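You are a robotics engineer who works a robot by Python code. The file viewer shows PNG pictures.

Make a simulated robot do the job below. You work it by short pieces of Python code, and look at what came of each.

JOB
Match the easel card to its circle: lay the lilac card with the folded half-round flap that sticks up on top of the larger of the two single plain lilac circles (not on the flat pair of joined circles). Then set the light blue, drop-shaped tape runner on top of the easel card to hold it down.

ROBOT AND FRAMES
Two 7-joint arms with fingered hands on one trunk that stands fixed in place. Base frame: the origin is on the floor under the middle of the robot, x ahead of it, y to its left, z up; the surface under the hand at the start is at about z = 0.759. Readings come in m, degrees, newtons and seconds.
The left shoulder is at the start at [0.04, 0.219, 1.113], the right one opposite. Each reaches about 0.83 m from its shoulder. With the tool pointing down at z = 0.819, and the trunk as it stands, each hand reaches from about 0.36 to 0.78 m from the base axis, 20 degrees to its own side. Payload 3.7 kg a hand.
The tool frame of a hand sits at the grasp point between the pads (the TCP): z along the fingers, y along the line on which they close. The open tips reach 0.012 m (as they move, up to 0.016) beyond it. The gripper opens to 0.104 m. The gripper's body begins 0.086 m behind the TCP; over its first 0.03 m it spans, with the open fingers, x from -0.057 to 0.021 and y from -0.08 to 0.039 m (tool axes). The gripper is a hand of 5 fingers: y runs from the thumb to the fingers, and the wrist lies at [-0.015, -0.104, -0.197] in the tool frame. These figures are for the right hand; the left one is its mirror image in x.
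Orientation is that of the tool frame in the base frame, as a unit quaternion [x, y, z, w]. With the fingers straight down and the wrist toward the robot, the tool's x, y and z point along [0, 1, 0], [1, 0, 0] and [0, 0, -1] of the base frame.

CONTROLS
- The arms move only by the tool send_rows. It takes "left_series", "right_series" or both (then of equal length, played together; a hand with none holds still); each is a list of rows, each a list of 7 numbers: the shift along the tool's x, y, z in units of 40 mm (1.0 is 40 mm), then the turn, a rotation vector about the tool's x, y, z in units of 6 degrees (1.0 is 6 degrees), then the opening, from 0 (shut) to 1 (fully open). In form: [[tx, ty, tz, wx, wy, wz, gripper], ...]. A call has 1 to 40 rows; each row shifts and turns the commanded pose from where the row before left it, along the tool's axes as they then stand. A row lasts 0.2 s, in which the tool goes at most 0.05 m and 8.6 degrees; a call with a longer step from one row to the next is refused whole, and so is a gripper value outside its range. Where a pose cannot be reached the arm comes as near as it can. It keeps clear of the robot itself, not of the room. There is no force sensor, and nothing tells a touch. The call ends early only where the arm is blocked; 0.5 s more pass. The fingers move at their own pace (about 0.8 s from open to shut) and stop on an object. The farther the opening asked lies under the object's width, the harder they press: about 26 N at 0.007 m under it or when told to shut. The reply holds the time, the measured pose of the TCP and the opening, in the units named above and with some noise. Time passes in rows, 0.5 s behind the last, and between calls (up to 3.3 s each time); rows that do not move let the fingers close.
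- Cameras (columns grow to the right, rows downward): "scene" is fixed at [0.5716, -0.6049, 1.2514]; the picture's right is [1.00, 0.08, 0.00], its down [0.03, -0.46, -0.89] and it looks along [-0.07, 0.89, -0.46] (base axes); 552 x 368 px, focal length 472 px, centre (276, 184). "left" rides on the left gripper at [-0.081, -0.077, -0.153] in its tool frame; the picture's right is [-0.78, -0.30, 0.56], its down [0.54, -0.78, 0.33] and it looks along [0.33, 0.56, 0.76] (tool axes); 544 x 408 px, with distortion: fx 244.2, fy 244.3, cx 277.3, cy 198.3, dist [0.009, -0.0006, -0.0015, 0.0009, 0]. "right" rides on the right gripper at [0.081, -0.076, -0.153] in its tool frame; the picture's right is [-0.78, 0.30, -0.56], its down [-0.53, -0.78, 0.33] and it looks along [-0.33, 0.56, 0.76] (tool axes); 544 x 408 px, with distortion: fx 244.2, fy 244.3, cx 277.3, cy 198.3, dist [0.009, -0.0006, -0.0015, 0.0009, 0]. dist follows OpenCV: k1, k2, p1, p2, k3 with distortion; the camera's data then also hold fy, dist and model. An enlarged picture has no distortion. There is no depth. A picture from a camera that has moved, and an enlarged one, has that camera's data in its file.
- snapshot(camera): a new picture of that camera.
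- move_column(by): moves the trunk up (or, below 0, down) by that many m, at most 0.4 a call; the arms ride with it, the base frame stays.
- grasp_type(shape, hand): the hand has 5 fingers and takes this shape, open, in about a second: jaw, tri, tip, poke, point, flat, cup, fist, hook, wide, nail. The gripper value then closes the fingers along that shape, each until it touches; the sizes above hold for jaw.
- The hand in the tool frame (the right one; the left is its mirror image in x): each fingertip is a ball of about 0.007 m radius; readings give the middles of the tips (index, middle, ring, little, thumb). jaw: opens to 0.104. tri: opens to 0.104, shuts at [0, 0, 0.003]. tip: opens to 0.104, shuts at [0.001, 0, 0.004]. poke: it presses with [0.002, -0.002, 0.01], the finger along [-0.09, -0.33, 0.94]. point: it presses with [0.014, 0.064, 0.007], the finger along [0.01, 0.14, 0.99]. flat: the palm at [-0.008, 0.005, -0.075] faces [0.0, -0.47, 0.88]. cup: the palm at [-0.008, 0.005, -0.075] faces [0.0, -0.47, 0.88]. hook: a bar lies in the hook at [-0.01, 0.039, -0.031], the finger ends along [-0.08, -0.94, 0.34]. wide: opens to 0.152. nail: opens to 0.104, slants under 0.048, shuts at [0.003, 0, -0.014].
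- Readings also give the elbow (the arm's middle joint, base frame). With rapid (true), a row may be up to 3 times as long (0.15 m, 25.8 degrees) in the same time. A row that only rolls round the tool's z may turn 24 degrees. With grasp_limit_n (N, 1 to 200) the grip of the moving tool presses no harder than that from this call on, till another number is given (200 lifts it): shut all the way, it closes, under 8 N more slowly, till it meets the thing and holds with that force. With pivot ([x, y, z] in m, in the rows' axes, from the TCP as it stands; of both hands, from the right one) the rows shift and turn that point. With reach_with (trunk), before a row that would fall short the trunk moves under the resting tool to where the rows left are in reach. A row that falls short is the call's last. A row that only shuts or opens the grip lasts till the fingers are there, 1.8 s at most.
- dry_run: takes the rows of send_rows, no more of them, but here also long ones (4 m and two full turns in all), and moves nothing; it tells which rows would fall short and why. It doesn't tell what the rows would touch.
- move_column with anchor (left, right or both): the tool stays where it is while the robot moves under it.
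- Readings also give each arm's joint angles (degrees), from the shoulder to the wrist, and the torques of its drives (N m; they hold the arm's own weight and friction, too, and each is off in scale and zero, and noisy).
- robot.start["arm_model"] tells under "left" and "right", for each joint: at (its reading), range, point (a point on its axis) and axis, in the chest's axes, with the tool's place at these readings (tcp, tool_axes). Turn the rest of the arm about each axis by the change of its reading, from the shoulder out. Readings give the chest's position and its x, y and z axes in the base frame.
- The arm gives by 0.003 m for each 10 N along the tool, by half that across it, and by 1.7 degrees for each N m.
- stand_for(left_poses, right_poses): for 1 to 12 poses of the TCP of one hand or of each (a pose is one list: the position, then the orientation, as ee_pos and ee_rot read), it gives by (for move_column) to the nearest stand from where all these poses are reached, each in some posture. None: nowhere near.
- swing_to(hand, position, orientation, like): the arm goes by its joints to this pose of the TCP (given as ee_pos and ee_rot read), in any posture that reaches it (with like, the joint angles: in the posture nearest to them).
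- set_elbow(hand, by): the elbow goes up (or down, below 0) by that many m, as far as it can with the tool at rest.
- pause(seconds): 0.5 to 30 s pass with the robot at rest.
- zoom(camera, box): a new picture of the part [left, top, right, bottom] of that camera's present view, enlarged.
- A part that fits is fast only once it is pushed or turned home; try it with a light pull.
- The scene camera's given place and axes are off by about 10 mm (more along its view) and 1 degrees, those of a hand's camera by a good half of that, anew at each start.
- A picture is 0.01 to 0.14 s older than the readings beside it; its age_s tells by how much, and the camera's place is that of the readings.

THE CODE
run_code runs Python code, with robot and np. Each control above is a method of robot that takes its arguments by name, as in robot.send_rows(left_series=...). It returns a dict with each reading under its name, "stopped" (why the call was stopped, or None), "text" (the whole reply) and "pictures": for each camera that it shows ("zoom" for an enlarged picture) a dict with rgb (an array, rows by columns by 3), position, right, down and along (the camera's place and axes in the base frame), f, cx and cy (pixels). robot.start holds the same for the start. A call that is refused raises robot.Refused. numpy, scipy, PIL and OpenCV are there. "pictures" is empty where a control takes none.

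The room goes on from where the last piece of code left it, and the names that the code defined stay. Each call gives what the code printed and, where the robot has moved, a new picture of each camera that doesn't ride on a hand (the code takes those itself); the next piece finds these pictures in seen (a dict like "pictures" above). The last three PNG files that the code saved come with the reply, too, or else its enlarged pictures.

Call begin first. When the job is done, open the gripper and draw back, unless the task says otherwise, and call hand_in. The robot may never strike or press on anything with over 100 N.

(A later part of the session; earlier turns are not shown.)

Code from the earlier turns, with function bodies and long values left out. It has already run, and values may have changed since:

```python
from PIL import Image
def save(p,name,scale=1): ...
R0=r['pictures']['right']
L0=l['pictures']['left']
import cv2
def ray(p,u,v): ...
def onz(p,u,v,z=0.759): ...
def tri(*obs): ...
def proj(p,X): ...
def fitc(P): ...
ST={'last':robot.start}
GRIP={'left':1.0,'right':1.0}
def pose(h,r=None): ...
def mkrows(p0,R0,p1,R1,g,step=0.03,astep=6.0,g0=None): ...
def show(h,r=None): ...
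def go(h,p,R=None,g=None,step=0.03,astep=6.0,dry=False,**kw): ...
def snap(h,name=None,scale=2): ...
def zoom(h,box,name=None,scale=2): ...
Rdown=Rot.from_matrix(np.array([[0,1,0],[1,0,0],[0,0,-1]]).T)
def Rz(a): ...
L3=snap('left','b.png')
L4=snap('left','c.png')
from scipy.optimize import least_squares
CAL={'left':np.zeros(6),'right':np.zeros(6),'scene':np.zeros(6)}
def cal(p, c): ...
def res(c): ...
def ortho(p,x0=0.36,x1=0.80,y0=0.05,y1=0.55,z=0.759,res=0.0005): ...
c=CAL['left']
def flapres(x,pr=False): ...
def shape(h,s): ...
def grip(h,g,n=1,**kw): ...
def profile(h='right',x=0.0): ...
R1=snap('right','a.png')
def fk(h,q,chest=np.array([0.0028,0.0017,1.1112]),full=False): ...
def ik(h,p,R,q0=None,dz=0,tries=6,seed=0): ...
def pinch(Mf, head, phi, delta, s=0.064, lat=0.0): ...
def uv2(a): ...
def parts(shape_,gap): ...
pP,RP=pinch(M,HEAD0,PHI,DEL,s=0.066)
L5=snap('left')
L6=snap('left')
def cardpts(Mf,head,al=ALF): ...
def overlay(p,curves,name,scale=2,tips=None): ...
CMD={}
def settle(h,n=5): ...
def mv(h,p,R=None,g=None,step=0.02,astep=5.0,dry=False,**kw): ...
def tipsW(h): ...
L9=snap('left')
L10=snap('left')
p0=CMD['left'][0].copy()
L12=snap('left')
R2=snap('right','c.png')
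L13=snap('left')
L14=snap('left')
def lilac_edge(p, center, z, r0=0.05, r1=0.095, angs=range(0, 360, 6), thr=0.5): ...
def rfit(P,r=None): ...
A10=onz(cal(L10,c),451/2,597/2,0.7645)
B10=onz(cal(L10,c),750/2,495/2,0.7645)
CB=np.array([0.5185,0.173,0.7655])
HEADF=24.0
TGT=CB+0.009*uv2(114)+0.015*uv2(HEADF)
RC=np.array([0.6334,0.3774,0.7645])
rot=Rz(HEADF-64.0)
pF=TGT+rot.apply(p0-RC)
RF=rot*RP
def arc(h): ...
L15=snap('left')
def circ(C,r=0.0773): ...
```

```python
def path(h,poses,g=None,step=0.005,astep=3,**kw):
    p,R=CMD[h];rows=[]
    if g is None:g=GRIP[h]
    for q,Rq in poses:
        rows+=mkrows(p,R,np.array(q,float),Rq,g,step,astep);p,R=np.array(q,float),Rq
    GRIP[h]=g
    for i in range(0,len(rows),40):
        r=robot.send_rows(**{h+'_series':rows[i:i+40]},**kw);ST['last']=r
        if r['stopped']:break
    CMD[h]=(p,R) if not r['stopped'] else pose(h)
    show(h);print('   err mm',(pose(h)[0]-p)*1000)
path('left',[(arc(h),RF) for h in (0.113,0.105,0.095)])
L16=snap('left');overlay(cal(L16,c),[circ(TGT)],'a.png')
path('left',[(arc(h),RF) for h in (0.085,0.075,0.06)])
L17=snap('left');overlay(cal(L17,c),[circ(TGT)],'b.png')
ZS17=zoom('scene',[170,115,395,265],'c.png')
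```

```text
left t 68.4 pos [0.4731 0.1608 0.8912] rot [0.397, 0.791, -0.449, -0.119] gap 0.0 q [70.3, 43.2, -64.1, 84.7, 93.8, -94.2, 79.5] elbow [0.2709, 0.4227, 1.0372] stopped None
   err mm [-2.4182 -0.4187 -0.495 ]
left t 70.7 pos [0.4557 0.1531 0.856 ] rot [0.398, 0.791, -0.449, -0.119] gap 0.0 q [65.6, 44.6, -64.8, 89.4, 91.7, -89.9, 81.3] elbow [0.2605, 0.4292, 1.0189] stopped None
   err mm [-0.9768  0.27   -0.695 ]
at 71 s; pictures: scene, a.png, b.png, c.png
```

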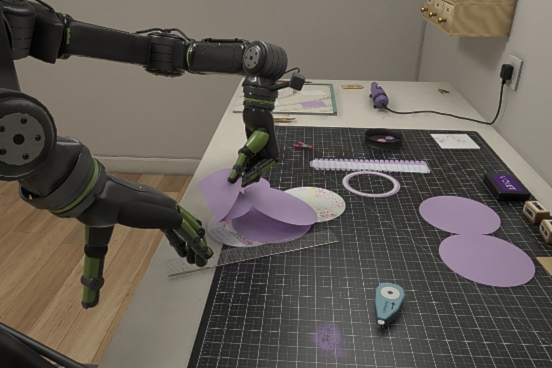

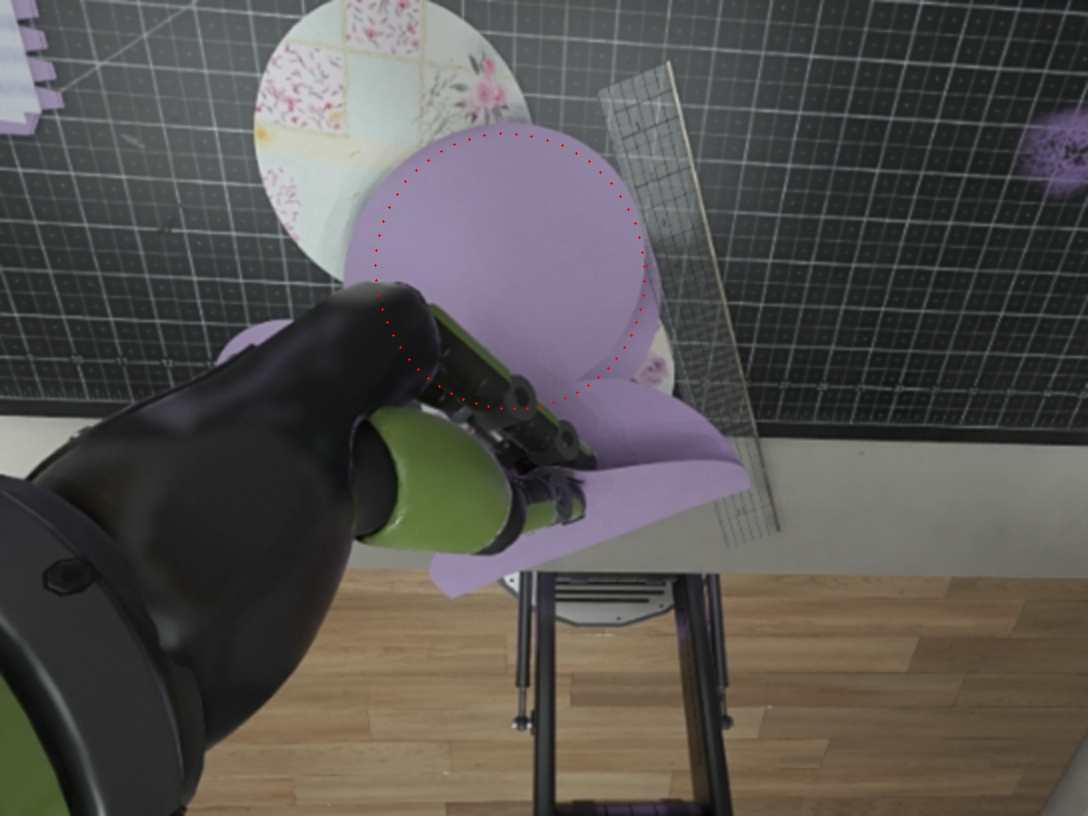

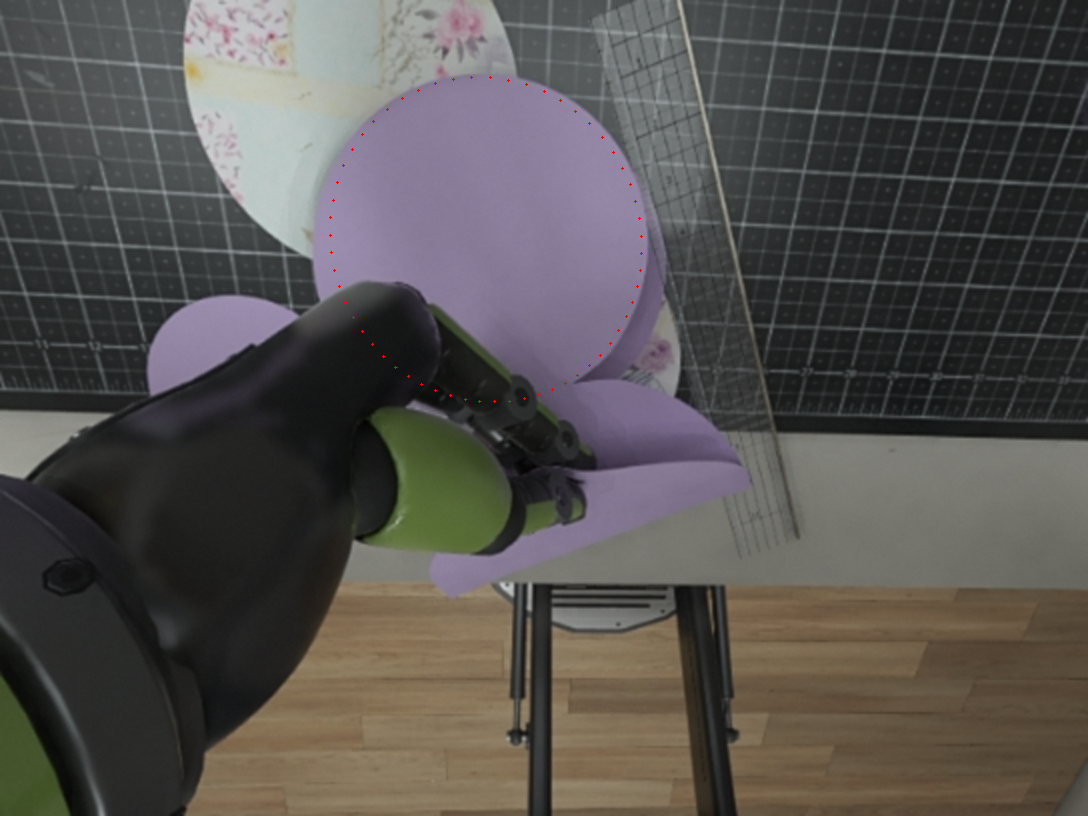

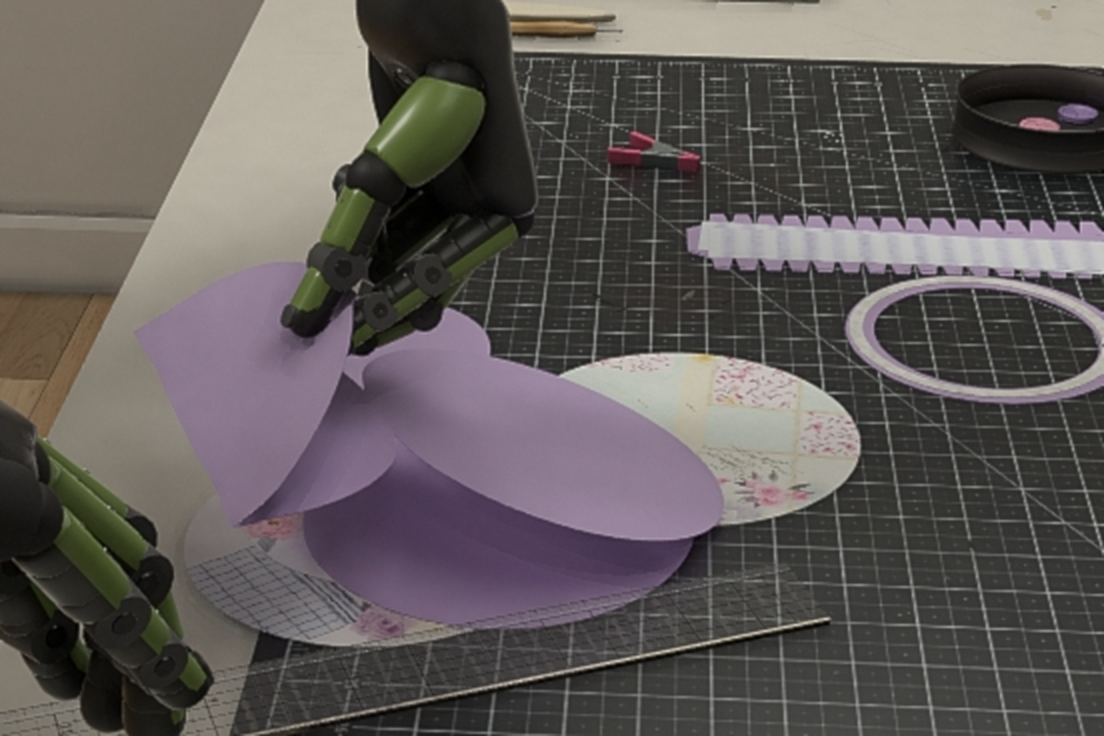

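```python
path('left',[(arc(h),RF) for h in (0.045,0.03,0.015,0.002)],step=0.004)
L18=snap('left');overlay(cal(L18,c),[circ(TGT),circ(CB)],'a.png')
print(rfit(lilac_edge(cal(L18,c),TGT,0.7665)))
ZS18=zoom('scene',[185,160,335,260],'b.png')
```

```text
left t 74.2 pos [0.4437 0.1487 0.799 ] rot [0.398, 0.791, -0.449, -0.119] gap 0.0 q [59.3, 44.4, -66.5, 89.3, 87.7, -83.8, 79.6] elbow [0.2491, 0.4287, 0.998] stopped None
   err mm [-1.8716  0.8144  0.305 ]
(array([0.5259, 0.1831, 0.0817]), 15, 29)
at 74 s; pictures: scene, a.png, b.png
```

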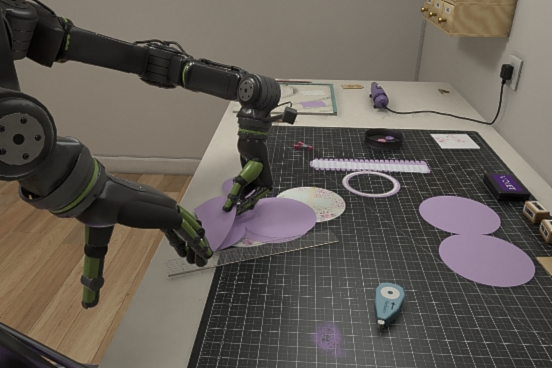

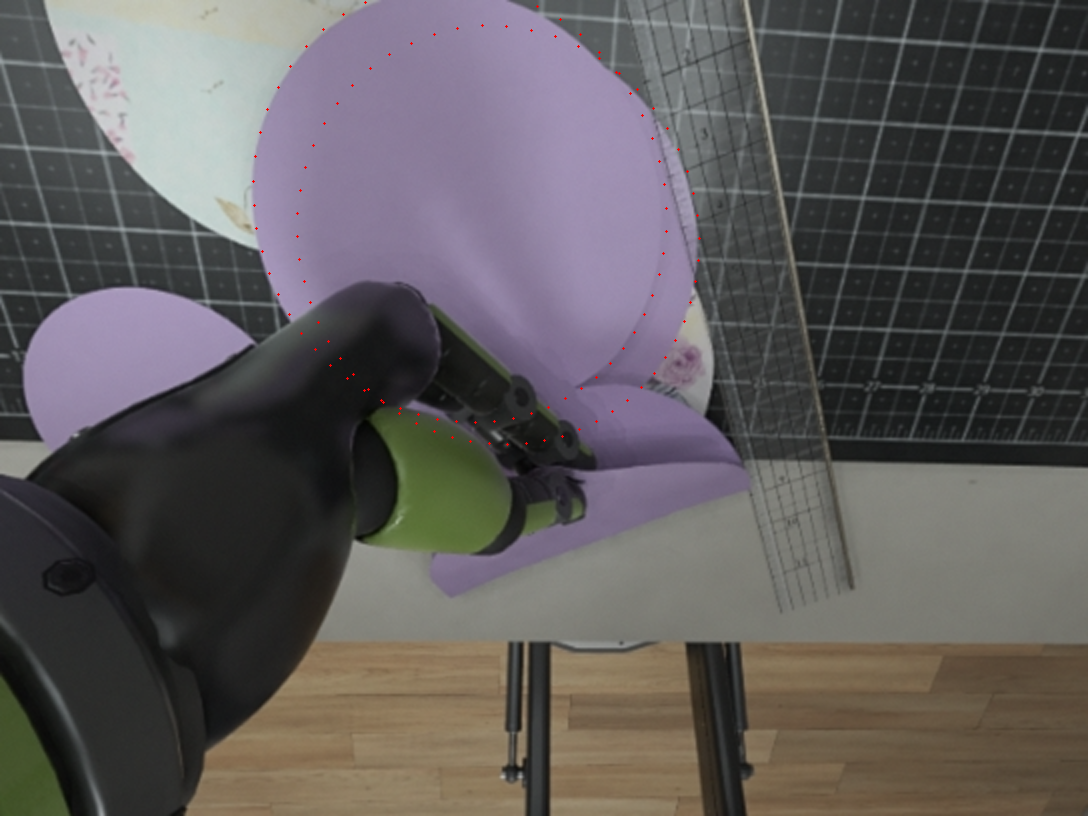

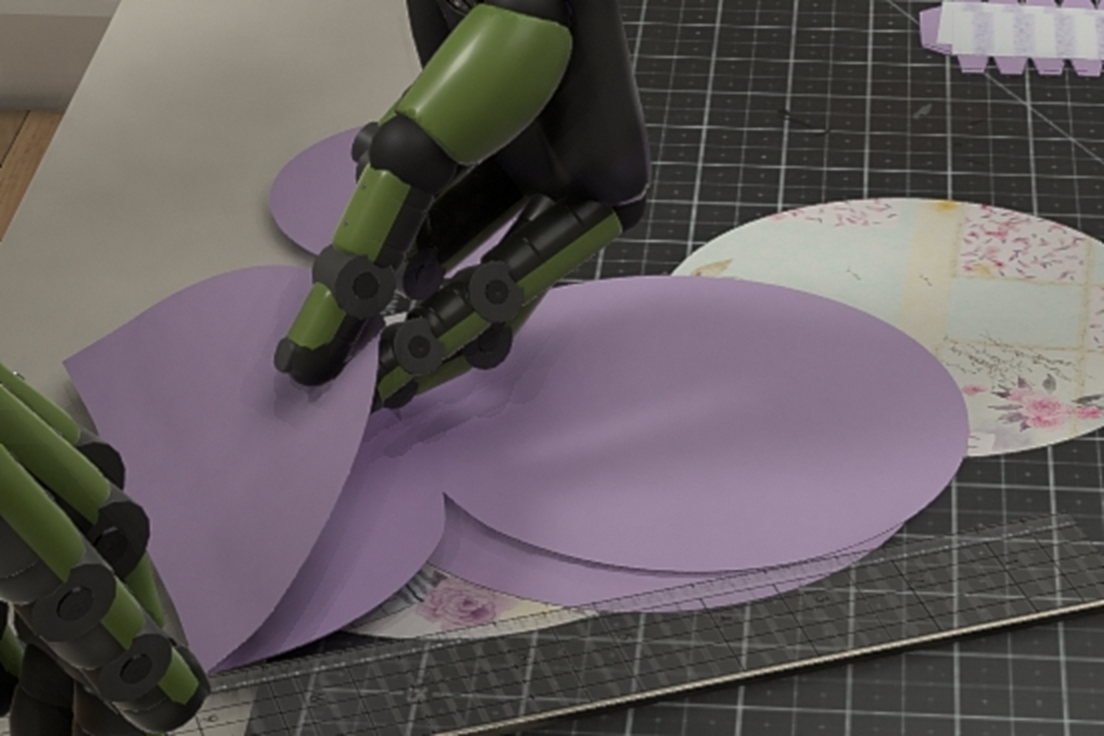

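```python
mv('left',pF+[0,0,-0.001],RF,step=0.003)
grip('left',0.07);grip('left',0.16,n=2)
L19=snap('left');overlay(cal(L19,c),[circ(TGT),circ(CB)],'a.png')
ZS19=zoom('scene',[185,160,335,260],'b.png')
```

```text
left t 74.9 pos [0.4433 0.1493 0.795 ] rot [0.398, 0.791, -0.449, -0.119] gap 0.0 q [59.1, 44.2, -66.6, 89.2, 87.4, -83.5, 79.5] elbow [0.2489, 0.4282, 0.9957] stopped None
   err mm [-2.2598  1.4197 -0.695 ] deg 0.31
grip 0.07 gap 0.0092 [[-0.0094, 0.011, 0.0036], [0.0078, 0.0104, 0.0036], [0.0244, -0.0069, -0.0553], [0.0374, -0.007, -0.0641], [0.0, -0.0117, 0.0031]] None
grip 0.16 gap 0.0182 [[-0.0087, 0.0163, 0.0046], [0.008, 0.0151, 0.0035], [0.0244, -0.0069, -0.0553], [0.0358, -0.008, -0.0624], [-0.0003, -0.0158, 0.0035]] None
at 77 s; pictures: scene, a.png, b.png
```

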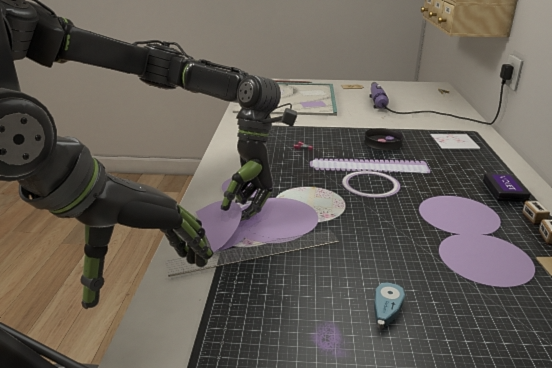

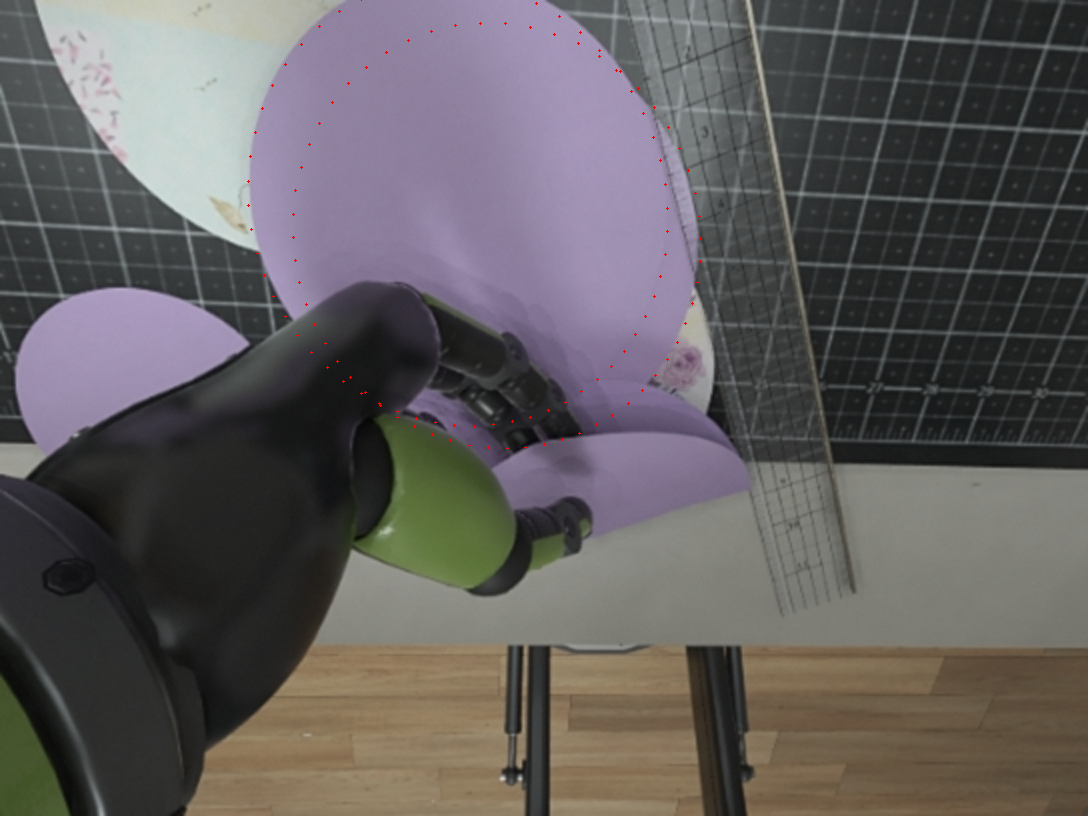

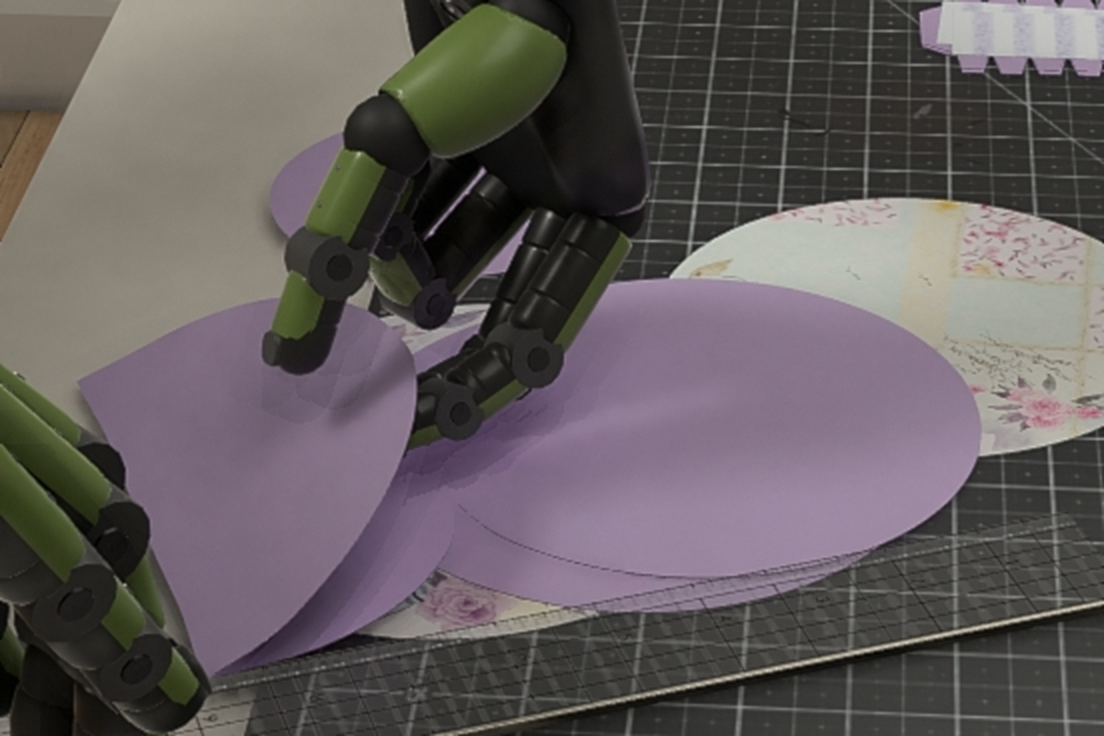

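```python
dF=uv2(HEADF)*np.cos(np.radians(24))+np.array([0,0,np.sin(np.radians(24))])
pp=CMD['left'][0].copy()
mv('left',pp+0.042*dF,RF,step=0.004)
ZS20=zoom('scene',[185,160,335,260],'b.png')
mv('left',pp+0.06*dF+[0,0,0.09],RF,step=0.012)
L21=snap('left');overlay(cal(L21,c),[circ(TGT),circ(CB)],'a.png')
ZS21=zoom('scene',[185,160,335,260],'c.png')
```

```text
left t 79.7 pos [0.48   0.164  0.8113] rot [0.398, 0.791, -0.448, -0.119] gap 0.0182 q [62.7, 41.2, -65.4, 79.6, 88.8, -87.1, 73.6] elbow [0.2649, 0.4134, 1.0051] stopped None
   err mm [-0.6115  0.5136 -1.478 ] deg 0.26
left t 82.1 pos [0.4934 0.1706 0.9103] rot [0.398, 0.791, -0.448, -0.119] gap 0.0182 q [72.8, 41.1, -62.9, 78.7, 93.8, -97.3, 76.3] elbow [0.2835, 0.4122, 1.0467] stopped None
   err mm [-2.2337  0.4253  0.2008] deg 0.26
at 82 s; pictures: scene, b.png, a.png, c.png
```

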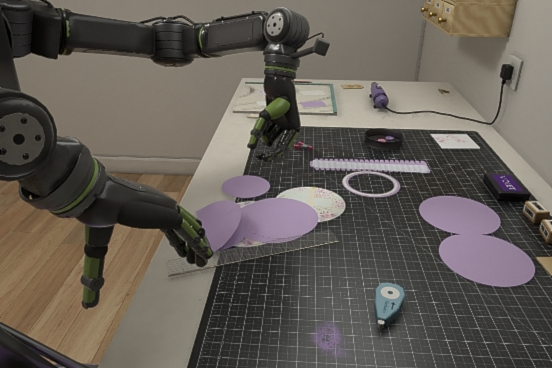

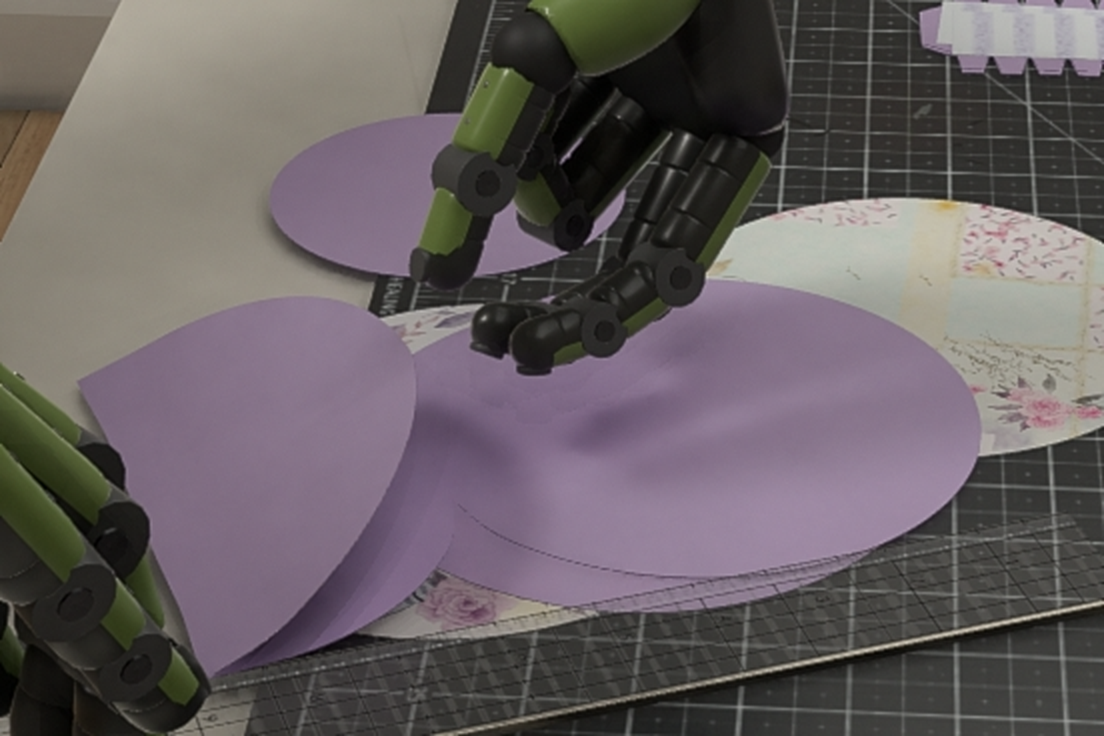

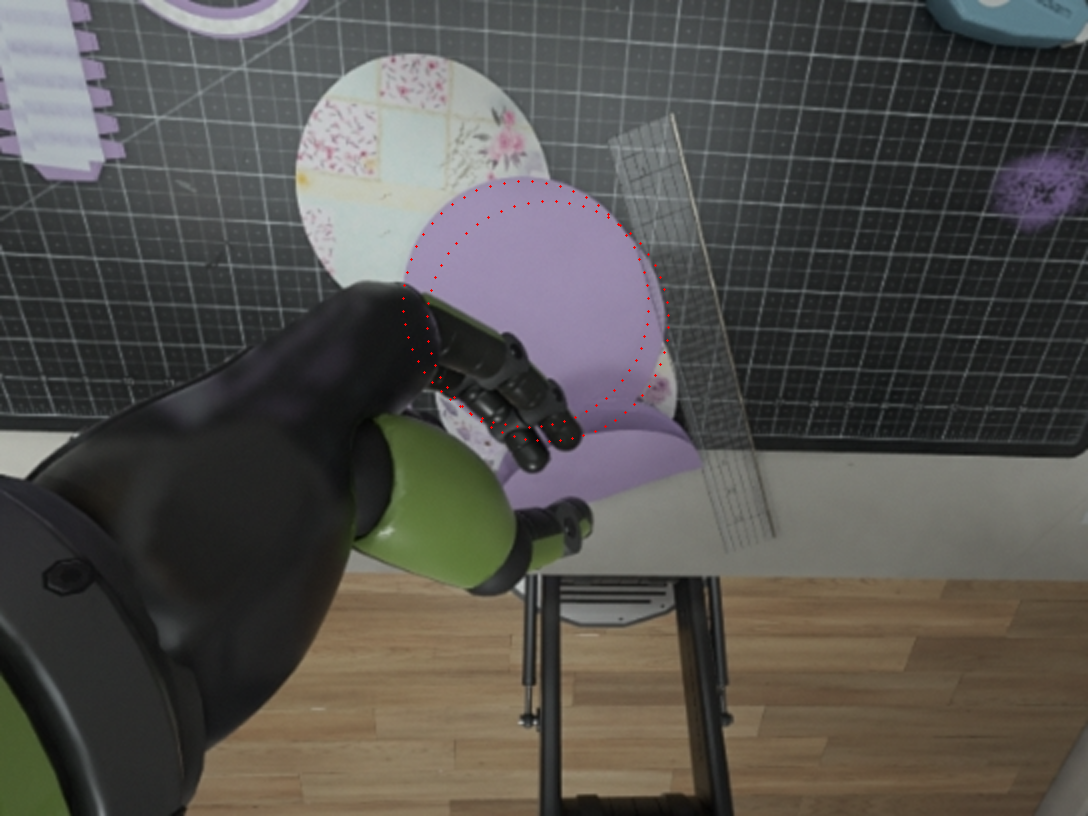

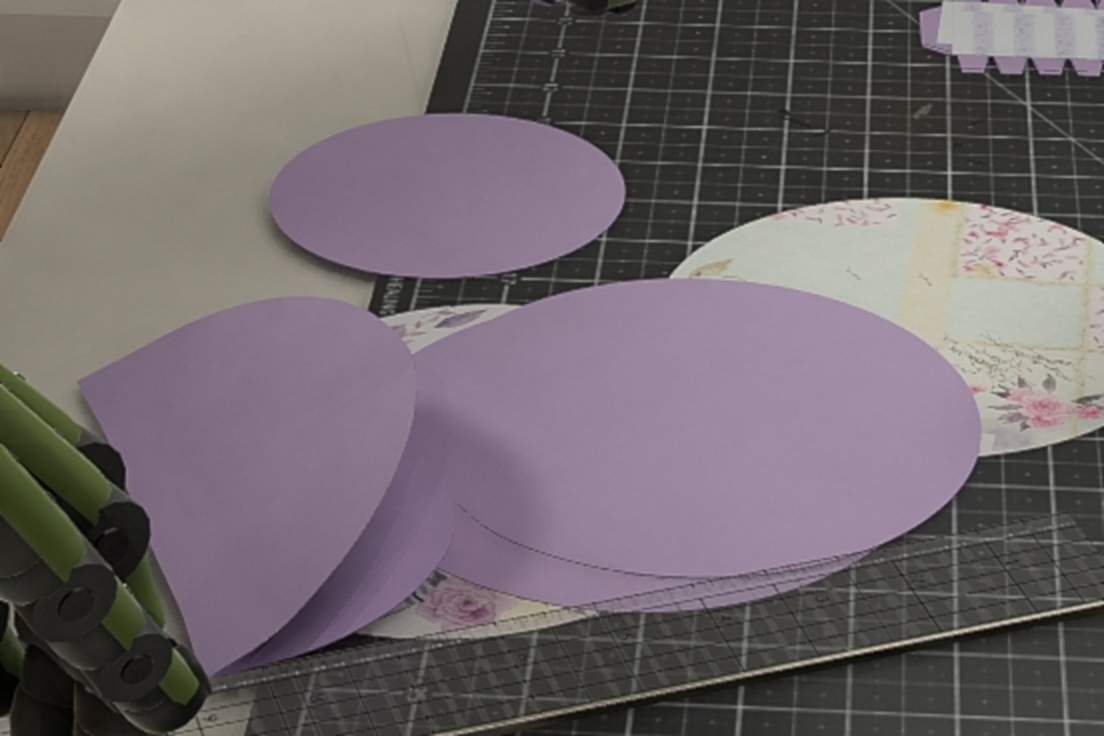

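```python
mv('left',[0.50,0.42,0.95],Rz(-25)*Rdown,step=0.02,astep=6)
L22=snap('left','a.png')
mv('right',[0.58,-0.16,0.89],Rz(20)*Rdown,step=0.02)
R4=snap('right','b.png')
mv('right',[0.66,-0.13,0.87],Rz(-15)*Rdown,step=0.02)
R5=snap('right','c.png')
```

```text
left t 85.3 pos [0.4973 0.4214 0.9464] rot [0.845, 0.535, 0.004, 0.001] gap 0.0182 q [65.2, 77.3, -54.2, 92.8, 92.8, -65.0, -12.9] elbow [0.1218, 0.5227, 1.0861] stopped None
   err mm [-2.7  1.4 -3.6] deg 0.57
right t 87.9 pos [ 0.5803 -0.16    0.8872] rot [0.573, 0.82, -0.002, 0.001] gap 0.0987 q [106.9, 39.4, -119.4, 93.8, -104.1, 40.9, -135.7] elbow [0.2872, -0.4065, 1.1778] stopped None
   err mm [ 0.3  0.  -2.8] deg 0.28
right t 90.2 pos [ 0.659  -0.1288  0.8668] rot [0.793, 0.61, -0.001, -0.001] gap 0.0987 q [101.2, 18.1, -119.8, 69.6, -108.8, 56.1, -101.5] elbow [0.3429, -0.3002, 1.1625] stopped None
   err mm [-1.   1.2 -3.2] deg 0.21
at 90 s; pictures: scene, a.png, b.png, c.png
```

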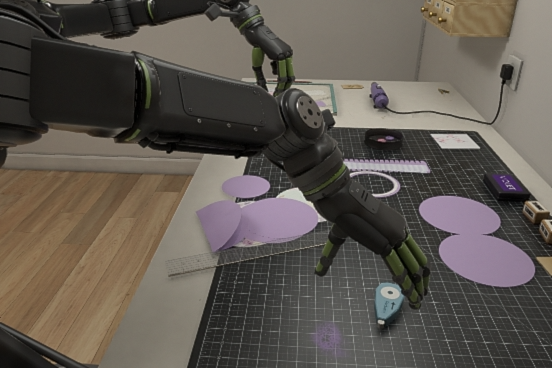

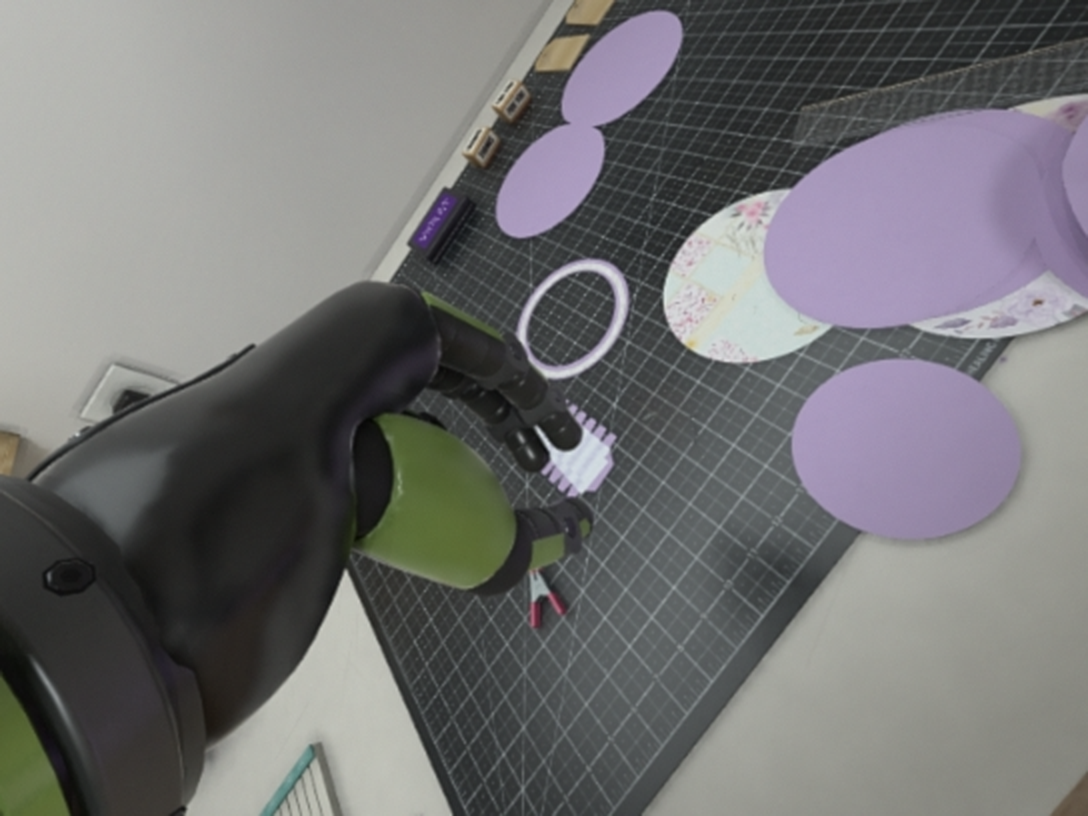

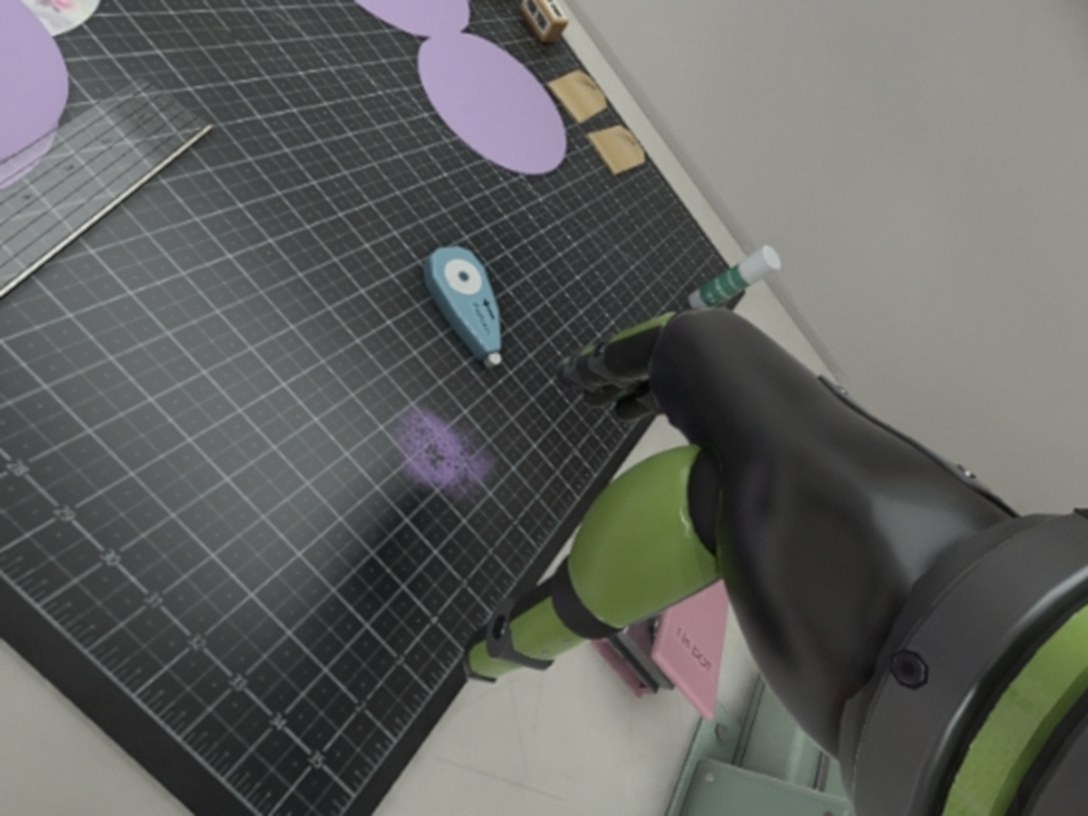

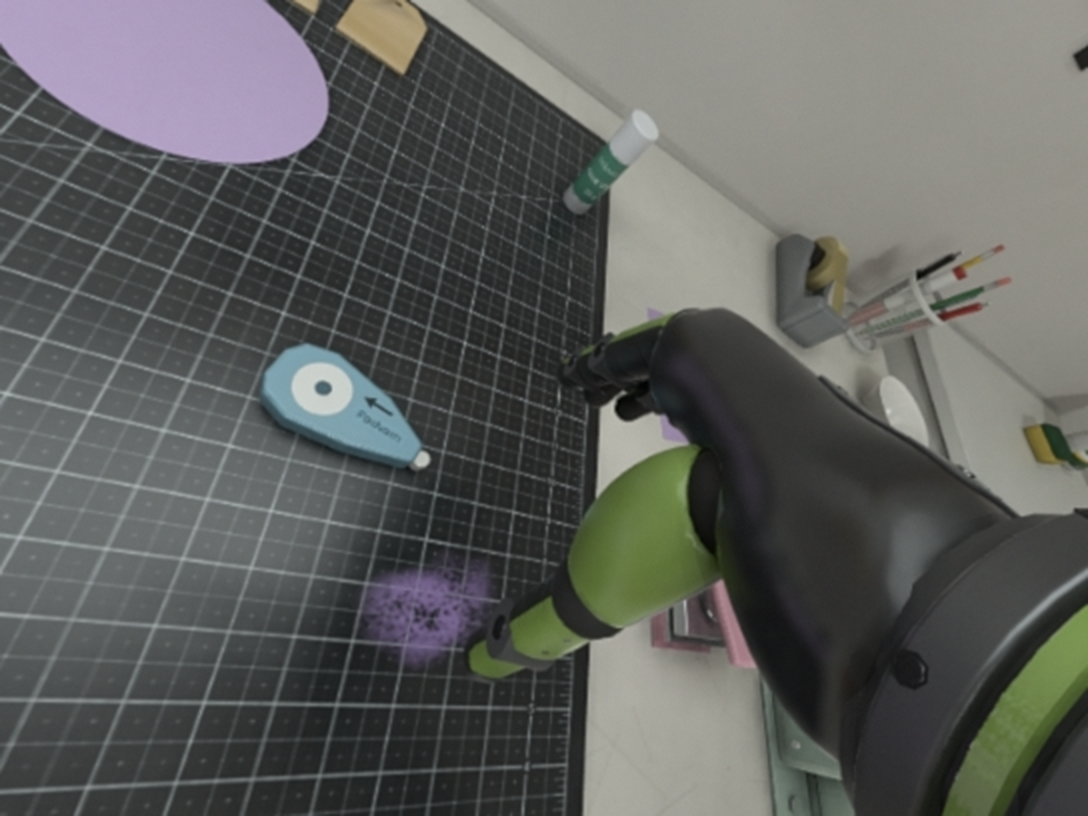

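```python
ZR5=zoom('right',[115,155,235,245],'a.png')
RV=[R0,R1,R2,R4,R5]
LV2={10:cal(L5,c),11:cal(L14,c),12:cal(L0,c),13:cal(L3,c),14:cal(L4,c),15:cal(L21,c),16:cal(L13,c),17:cal(L12,c)}
rp={'hub':{0:(400,378),1:(609,419),2:(662,305),3:(463,276),4:(323,388),10:(1044,577),11:(951,524),16:(993,558),17:(1045,596)},
'tip':{0:(444,432),3:(494,358),4:(422,460),10:(1053,629),11:(961,574),16:(1003,609)},
'rul':{0:(173,342),1:(494,270),2:(566,182),3:(211,127),10:(835,506),12:(937,126),13:(836,156),14:(978,181),15:(673,114)},
'tag':{0:(489,211),2:(766,302),3:(615,174),4:(403,74)},
'stain':{0:(426,517),1:(537,541),3:(436,455),4:(424,613),11:(895,625),15:(1040,190)},
'glue':{0:(628,265),2:(881,388),3:(770,258),4:(645,125)}}
def res2(cc,pr=False):
    V_={i:cal(p,cc) for i,p in enumerate(RV)};V_.update(LV2);out=[]
    for k,o in rp.items():
        X,e=tri(*[(V_[i],u/2-.25,v/2-.25) for i,(u,v) in o.items()])
        if pr:print(k,X,e)
        for i,(u,v) in o.items(): out+=list(proj(V_[i],X)-np.array([u/2-.25,v/2-.25]))
    return np.r_[out,cc[:3]/0.01*0.7,cc[3:]/0.006*0.7]
s=least_squares(res2,np.zeros(6),x_scale=0.01,loss='soft_l1');print(s.x,np.std(s.fun));cr=CAL['right']=s.x;res2(cr,True)
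im=ortho(cal(ZR5,cr),x0=0.64,x1=0.76,y0=-0.13,y1=0.0,z=0.782,res=0.0002)
for x in np.arange(0.64,0.76,0.01):
    for y in np.arange(-0.13,0.001,0.01):cv2.circle(im,(int((0-y)/0.0002),int((0.76-x)/0.0002)),2,(255,0,0),-1)
Image.fromarray(im).save('b.png')
```

```text
[-0.0006  0.0063  0.0103  0.0005 -0.0042 -0.0072] 0.6757767884316558
hub [ 0.7126 -0.0435  0.7779] [0.0007, 0.0015, 0.0016, 0.0004, 0.0016, 0.001, 0.0009, 0.0007, 0.0014]
tip [ 0.6924 -0.1026  0.7715] [0.001, 0.0013, 0.0006, 0.0012, 0.0007, 0.0011]
rul [0.6455 0.1096 0.7657] [0.0002, 0.0008, 0.0016, 0.001, 0.0025, 0.0007, 0.0014, 0.0019, 0.0011]
tag [ 0.9825 -0.0304  0.7628] [0.0018, 0.0055, 0.0023, 0.0018]
stain [ 0.618  -0.1259  0.7566] [0.0008, 0.0007, 0.0008, 0.0007, 0.0019, 0.0009]
glue [ 0.9589 -0.1932  0.8543] [0.0015, 0.0015, 0.0008, 0.0003]
at 90 s; pictures: a.png, b.png
```

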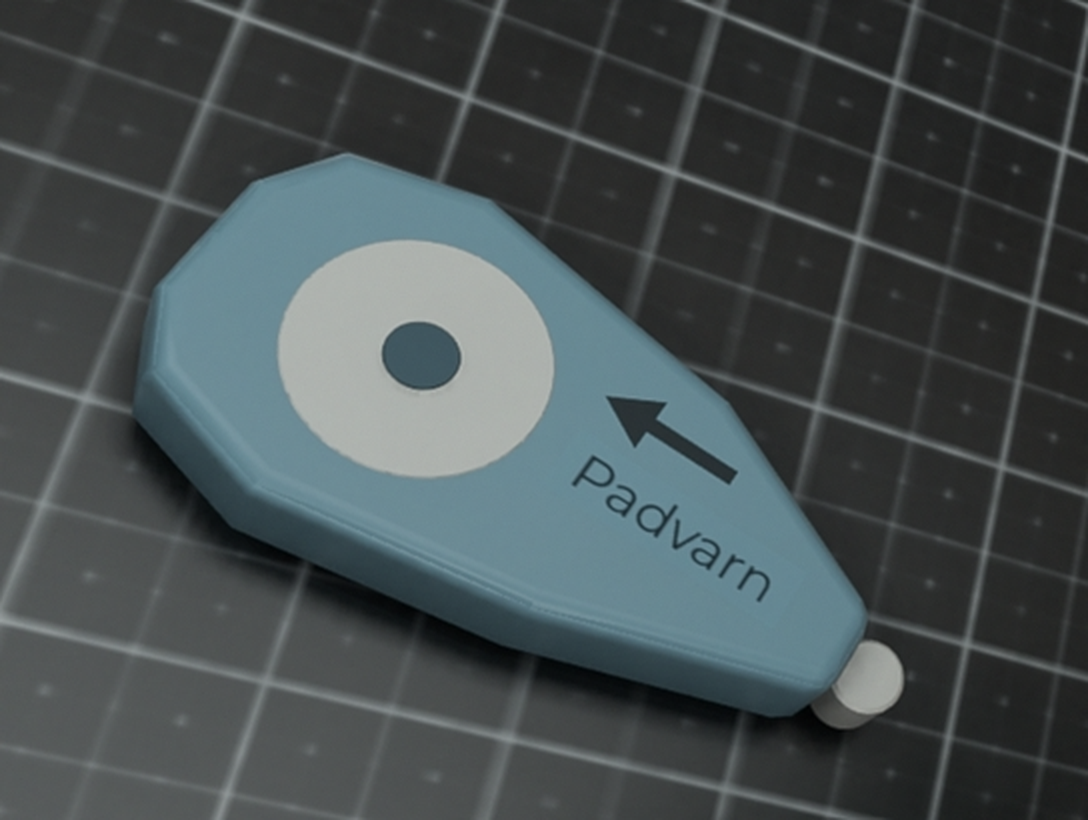

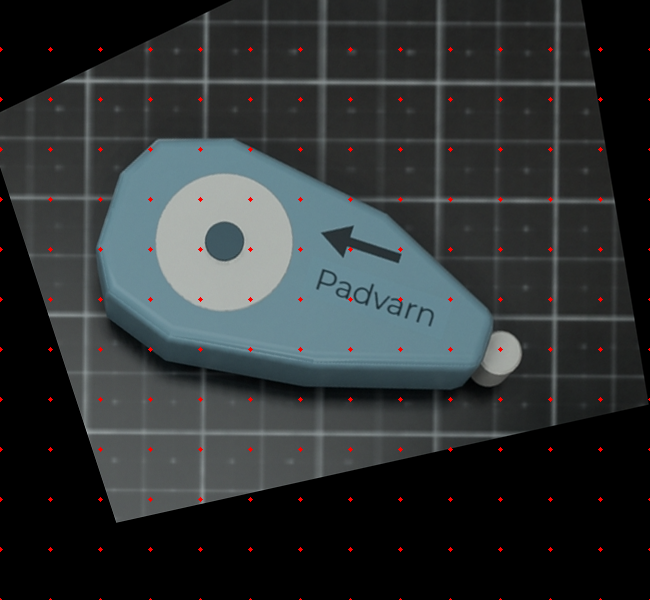

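```python
ax=uv2(-108.9);HUB=np.array([0.7126,-0.0435,0.778])
pT=HUB+0.011*ax;pT[2]=0.7745;RT=Rz(-18.9)*Rdown
pD=np.array([0.516,0.177,0.780])
for nm,p,R in (('pick',pT,RT),('place-19',pD,RT),('place0',pD,Rdown),('place15',pD,Rz(15)*Rdown)):
    s=ik('right',p,R,q0=ST['last']['right_joint angles'],tries=1)[0];print(nm,round(s[1],1),s[2].round(0))
shape('right','tri');grip('right',0.66,grasp_limit_n=12)
mv('right',pT+[0,0,0.045],RT,step=0.012)
def runner_outline(hub,head,z):
    a=uv2(head);b=uv2(head+90)
    pts=[(-0.025,0.008),(-0.018,0.017),(-0.003,0.021),(0.030,0.016),(0.057,0.006)]
    pts=pts+[(u,-v) for u,v in pts[::-1]]+pts[:1];out=[]
    for (u0,v0),(u1,v1) in zip(pts[:-1],pts[1:]):
        for t in np.linspace(0,1,6):out.append(np.array([hub[0],hub[1],z])+a*(u0+(u1-u0)*t)+b*(v0+(v1-v0)*t))
    return np.array(out+[np.array([hub[0],hub[1],z])])
Zr=zoom('right',[170,170,350,305]);overlay(cal(Zr,cr),[runner_outline(HUB,-108.9,0.777)],'a.png',tips=tipsW('right'))
mv('right',pT,RT,dry=True)
```

```text
pick 0.0 [  77.  -11. -101.   14. -117.   52. -121.]
place-19 0.7 [  70.  -23.  -90.   49. -146.   86.  -85.]
place0 0.0 [  79.  -16. -103.   60. -133.   72.  -91.]
place15 0.0 [  80.  -11. -104.   65. -132.   62. -103.]
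tri [[0.0095, 0.0586, 0.0028], [-0.0093, 0.0592, 0.0045], [-0.0253, -0.0081, -0.0503], [-0.0369, -0.0088, -0.0561], [-0.0001, -0.0601, 0.0015]] 0.0978
grip 0.66 gap 0.0686 [[0.0087, 0.0417, 0.0043], [-0.009, 0.0422, 0.0038], [-0.0251, -0.0067, -0.0541], [-0.0363, -0.008, -0.0615], [-0.0003, -0.041, 0.0029]] None
right t 95.1 pos [ 0.7102 -0.0546  0.8172] rot [0.813, 0.582, -0.003, 0.001] gap 0.0685 q [87.1, -5.4, -116.3, 29.3, -103.1, 55.4, -113.6] elbow [0.3527, -0.1731, 1.0826] stopped None
   err mm [ 1.1631 -0.6931 -2.3   ] deg 0.37
every row is in reach
right fingertips at the last pose, as now bent (base frame): [[0.75, -0.058, 0.768], [0.746, -0.075, 0.768], [0.694, -0.075, 0.827], [0.689, -0.085, 0.834], [0.669, -0.04, 0.769]]
at 95 s; pictures: scene, a.png
```

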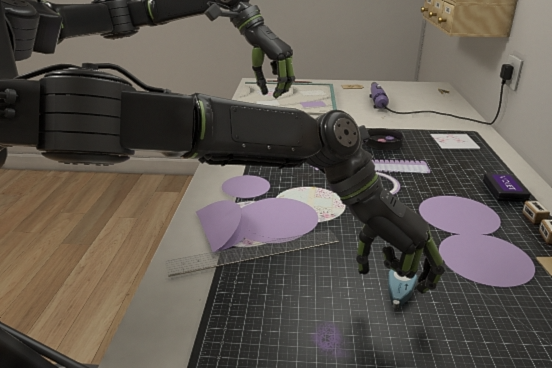

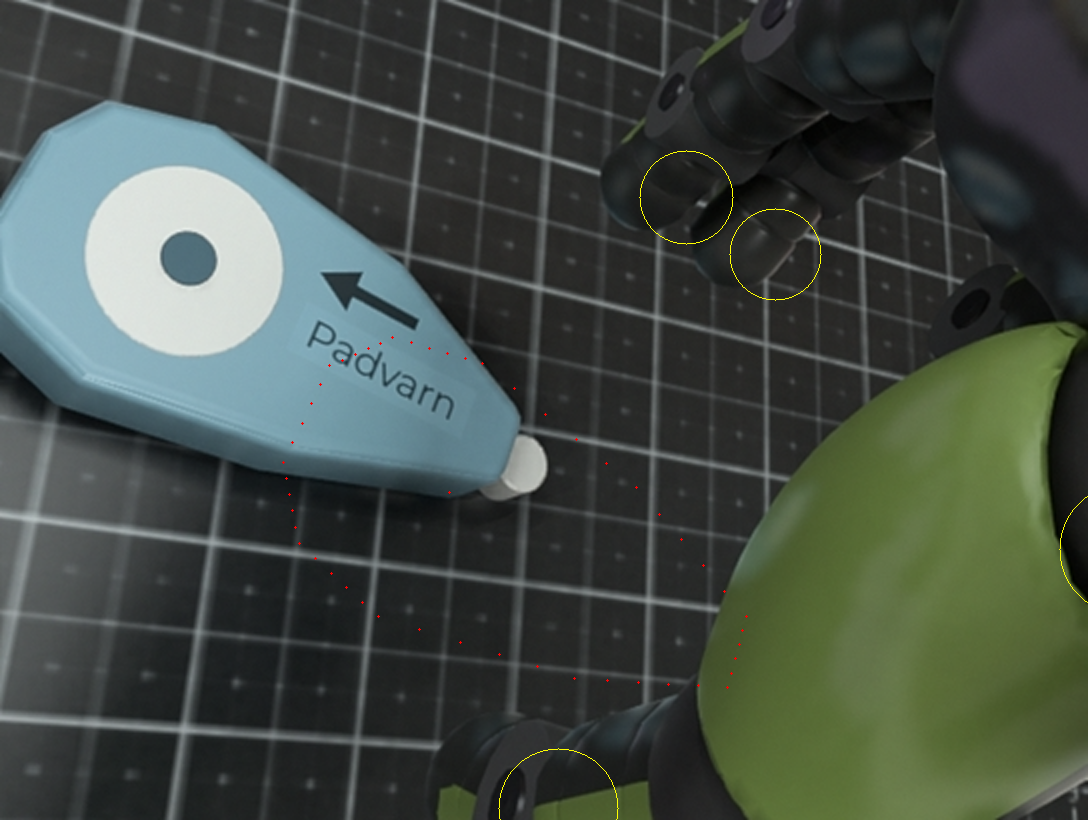

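```python
R6=snap('right','a.png')
Za=zoom('scene',[340,230,460,330],'b.png')
r=robot.pause(seconds=2);ST['last']=r;show('right')
R7=snap('right')
print('diff',np.abs(R6['rgb'].astype(float)-R7['rgb'].astype(float)).mean())
Zb=zoom('right',[140,160,340,310],'c.png')
print('hub now',onz(cal(Zr,cr),188/2,258/2,0.778),'tip',onz(cal(Zr,cr),523/2,462/2,0.7745))
print('hub before',onz(cal(ZR5,cr),421/2,355/2,0.778),'tip',onz(cal(ZR5,cr),868/2,677/2,0.7745))
```

```text
right t 97.1 pos [ 0.7101 -0.0546  0.8172] rot [0.813, 0.582, -0.003, 0.001] gap 0.0685 q [87.1, -5.4, -116.3, 29.3, -103.1, 55.4, -113.7] elbow [0.3529, -0.1736, 1.0848] stopped None
diff 1.23369467272203
hub now [0.7394 0.0006 0.778 ] tip [ 0.7196 -0.0573  0.7745]
hub before [ 0.7135 -0.0451  0.778 ] tip [ 0.6919 -0.1024  0.7745]
at 97 s; pictures: scene, a.png, b.png, c.png
```

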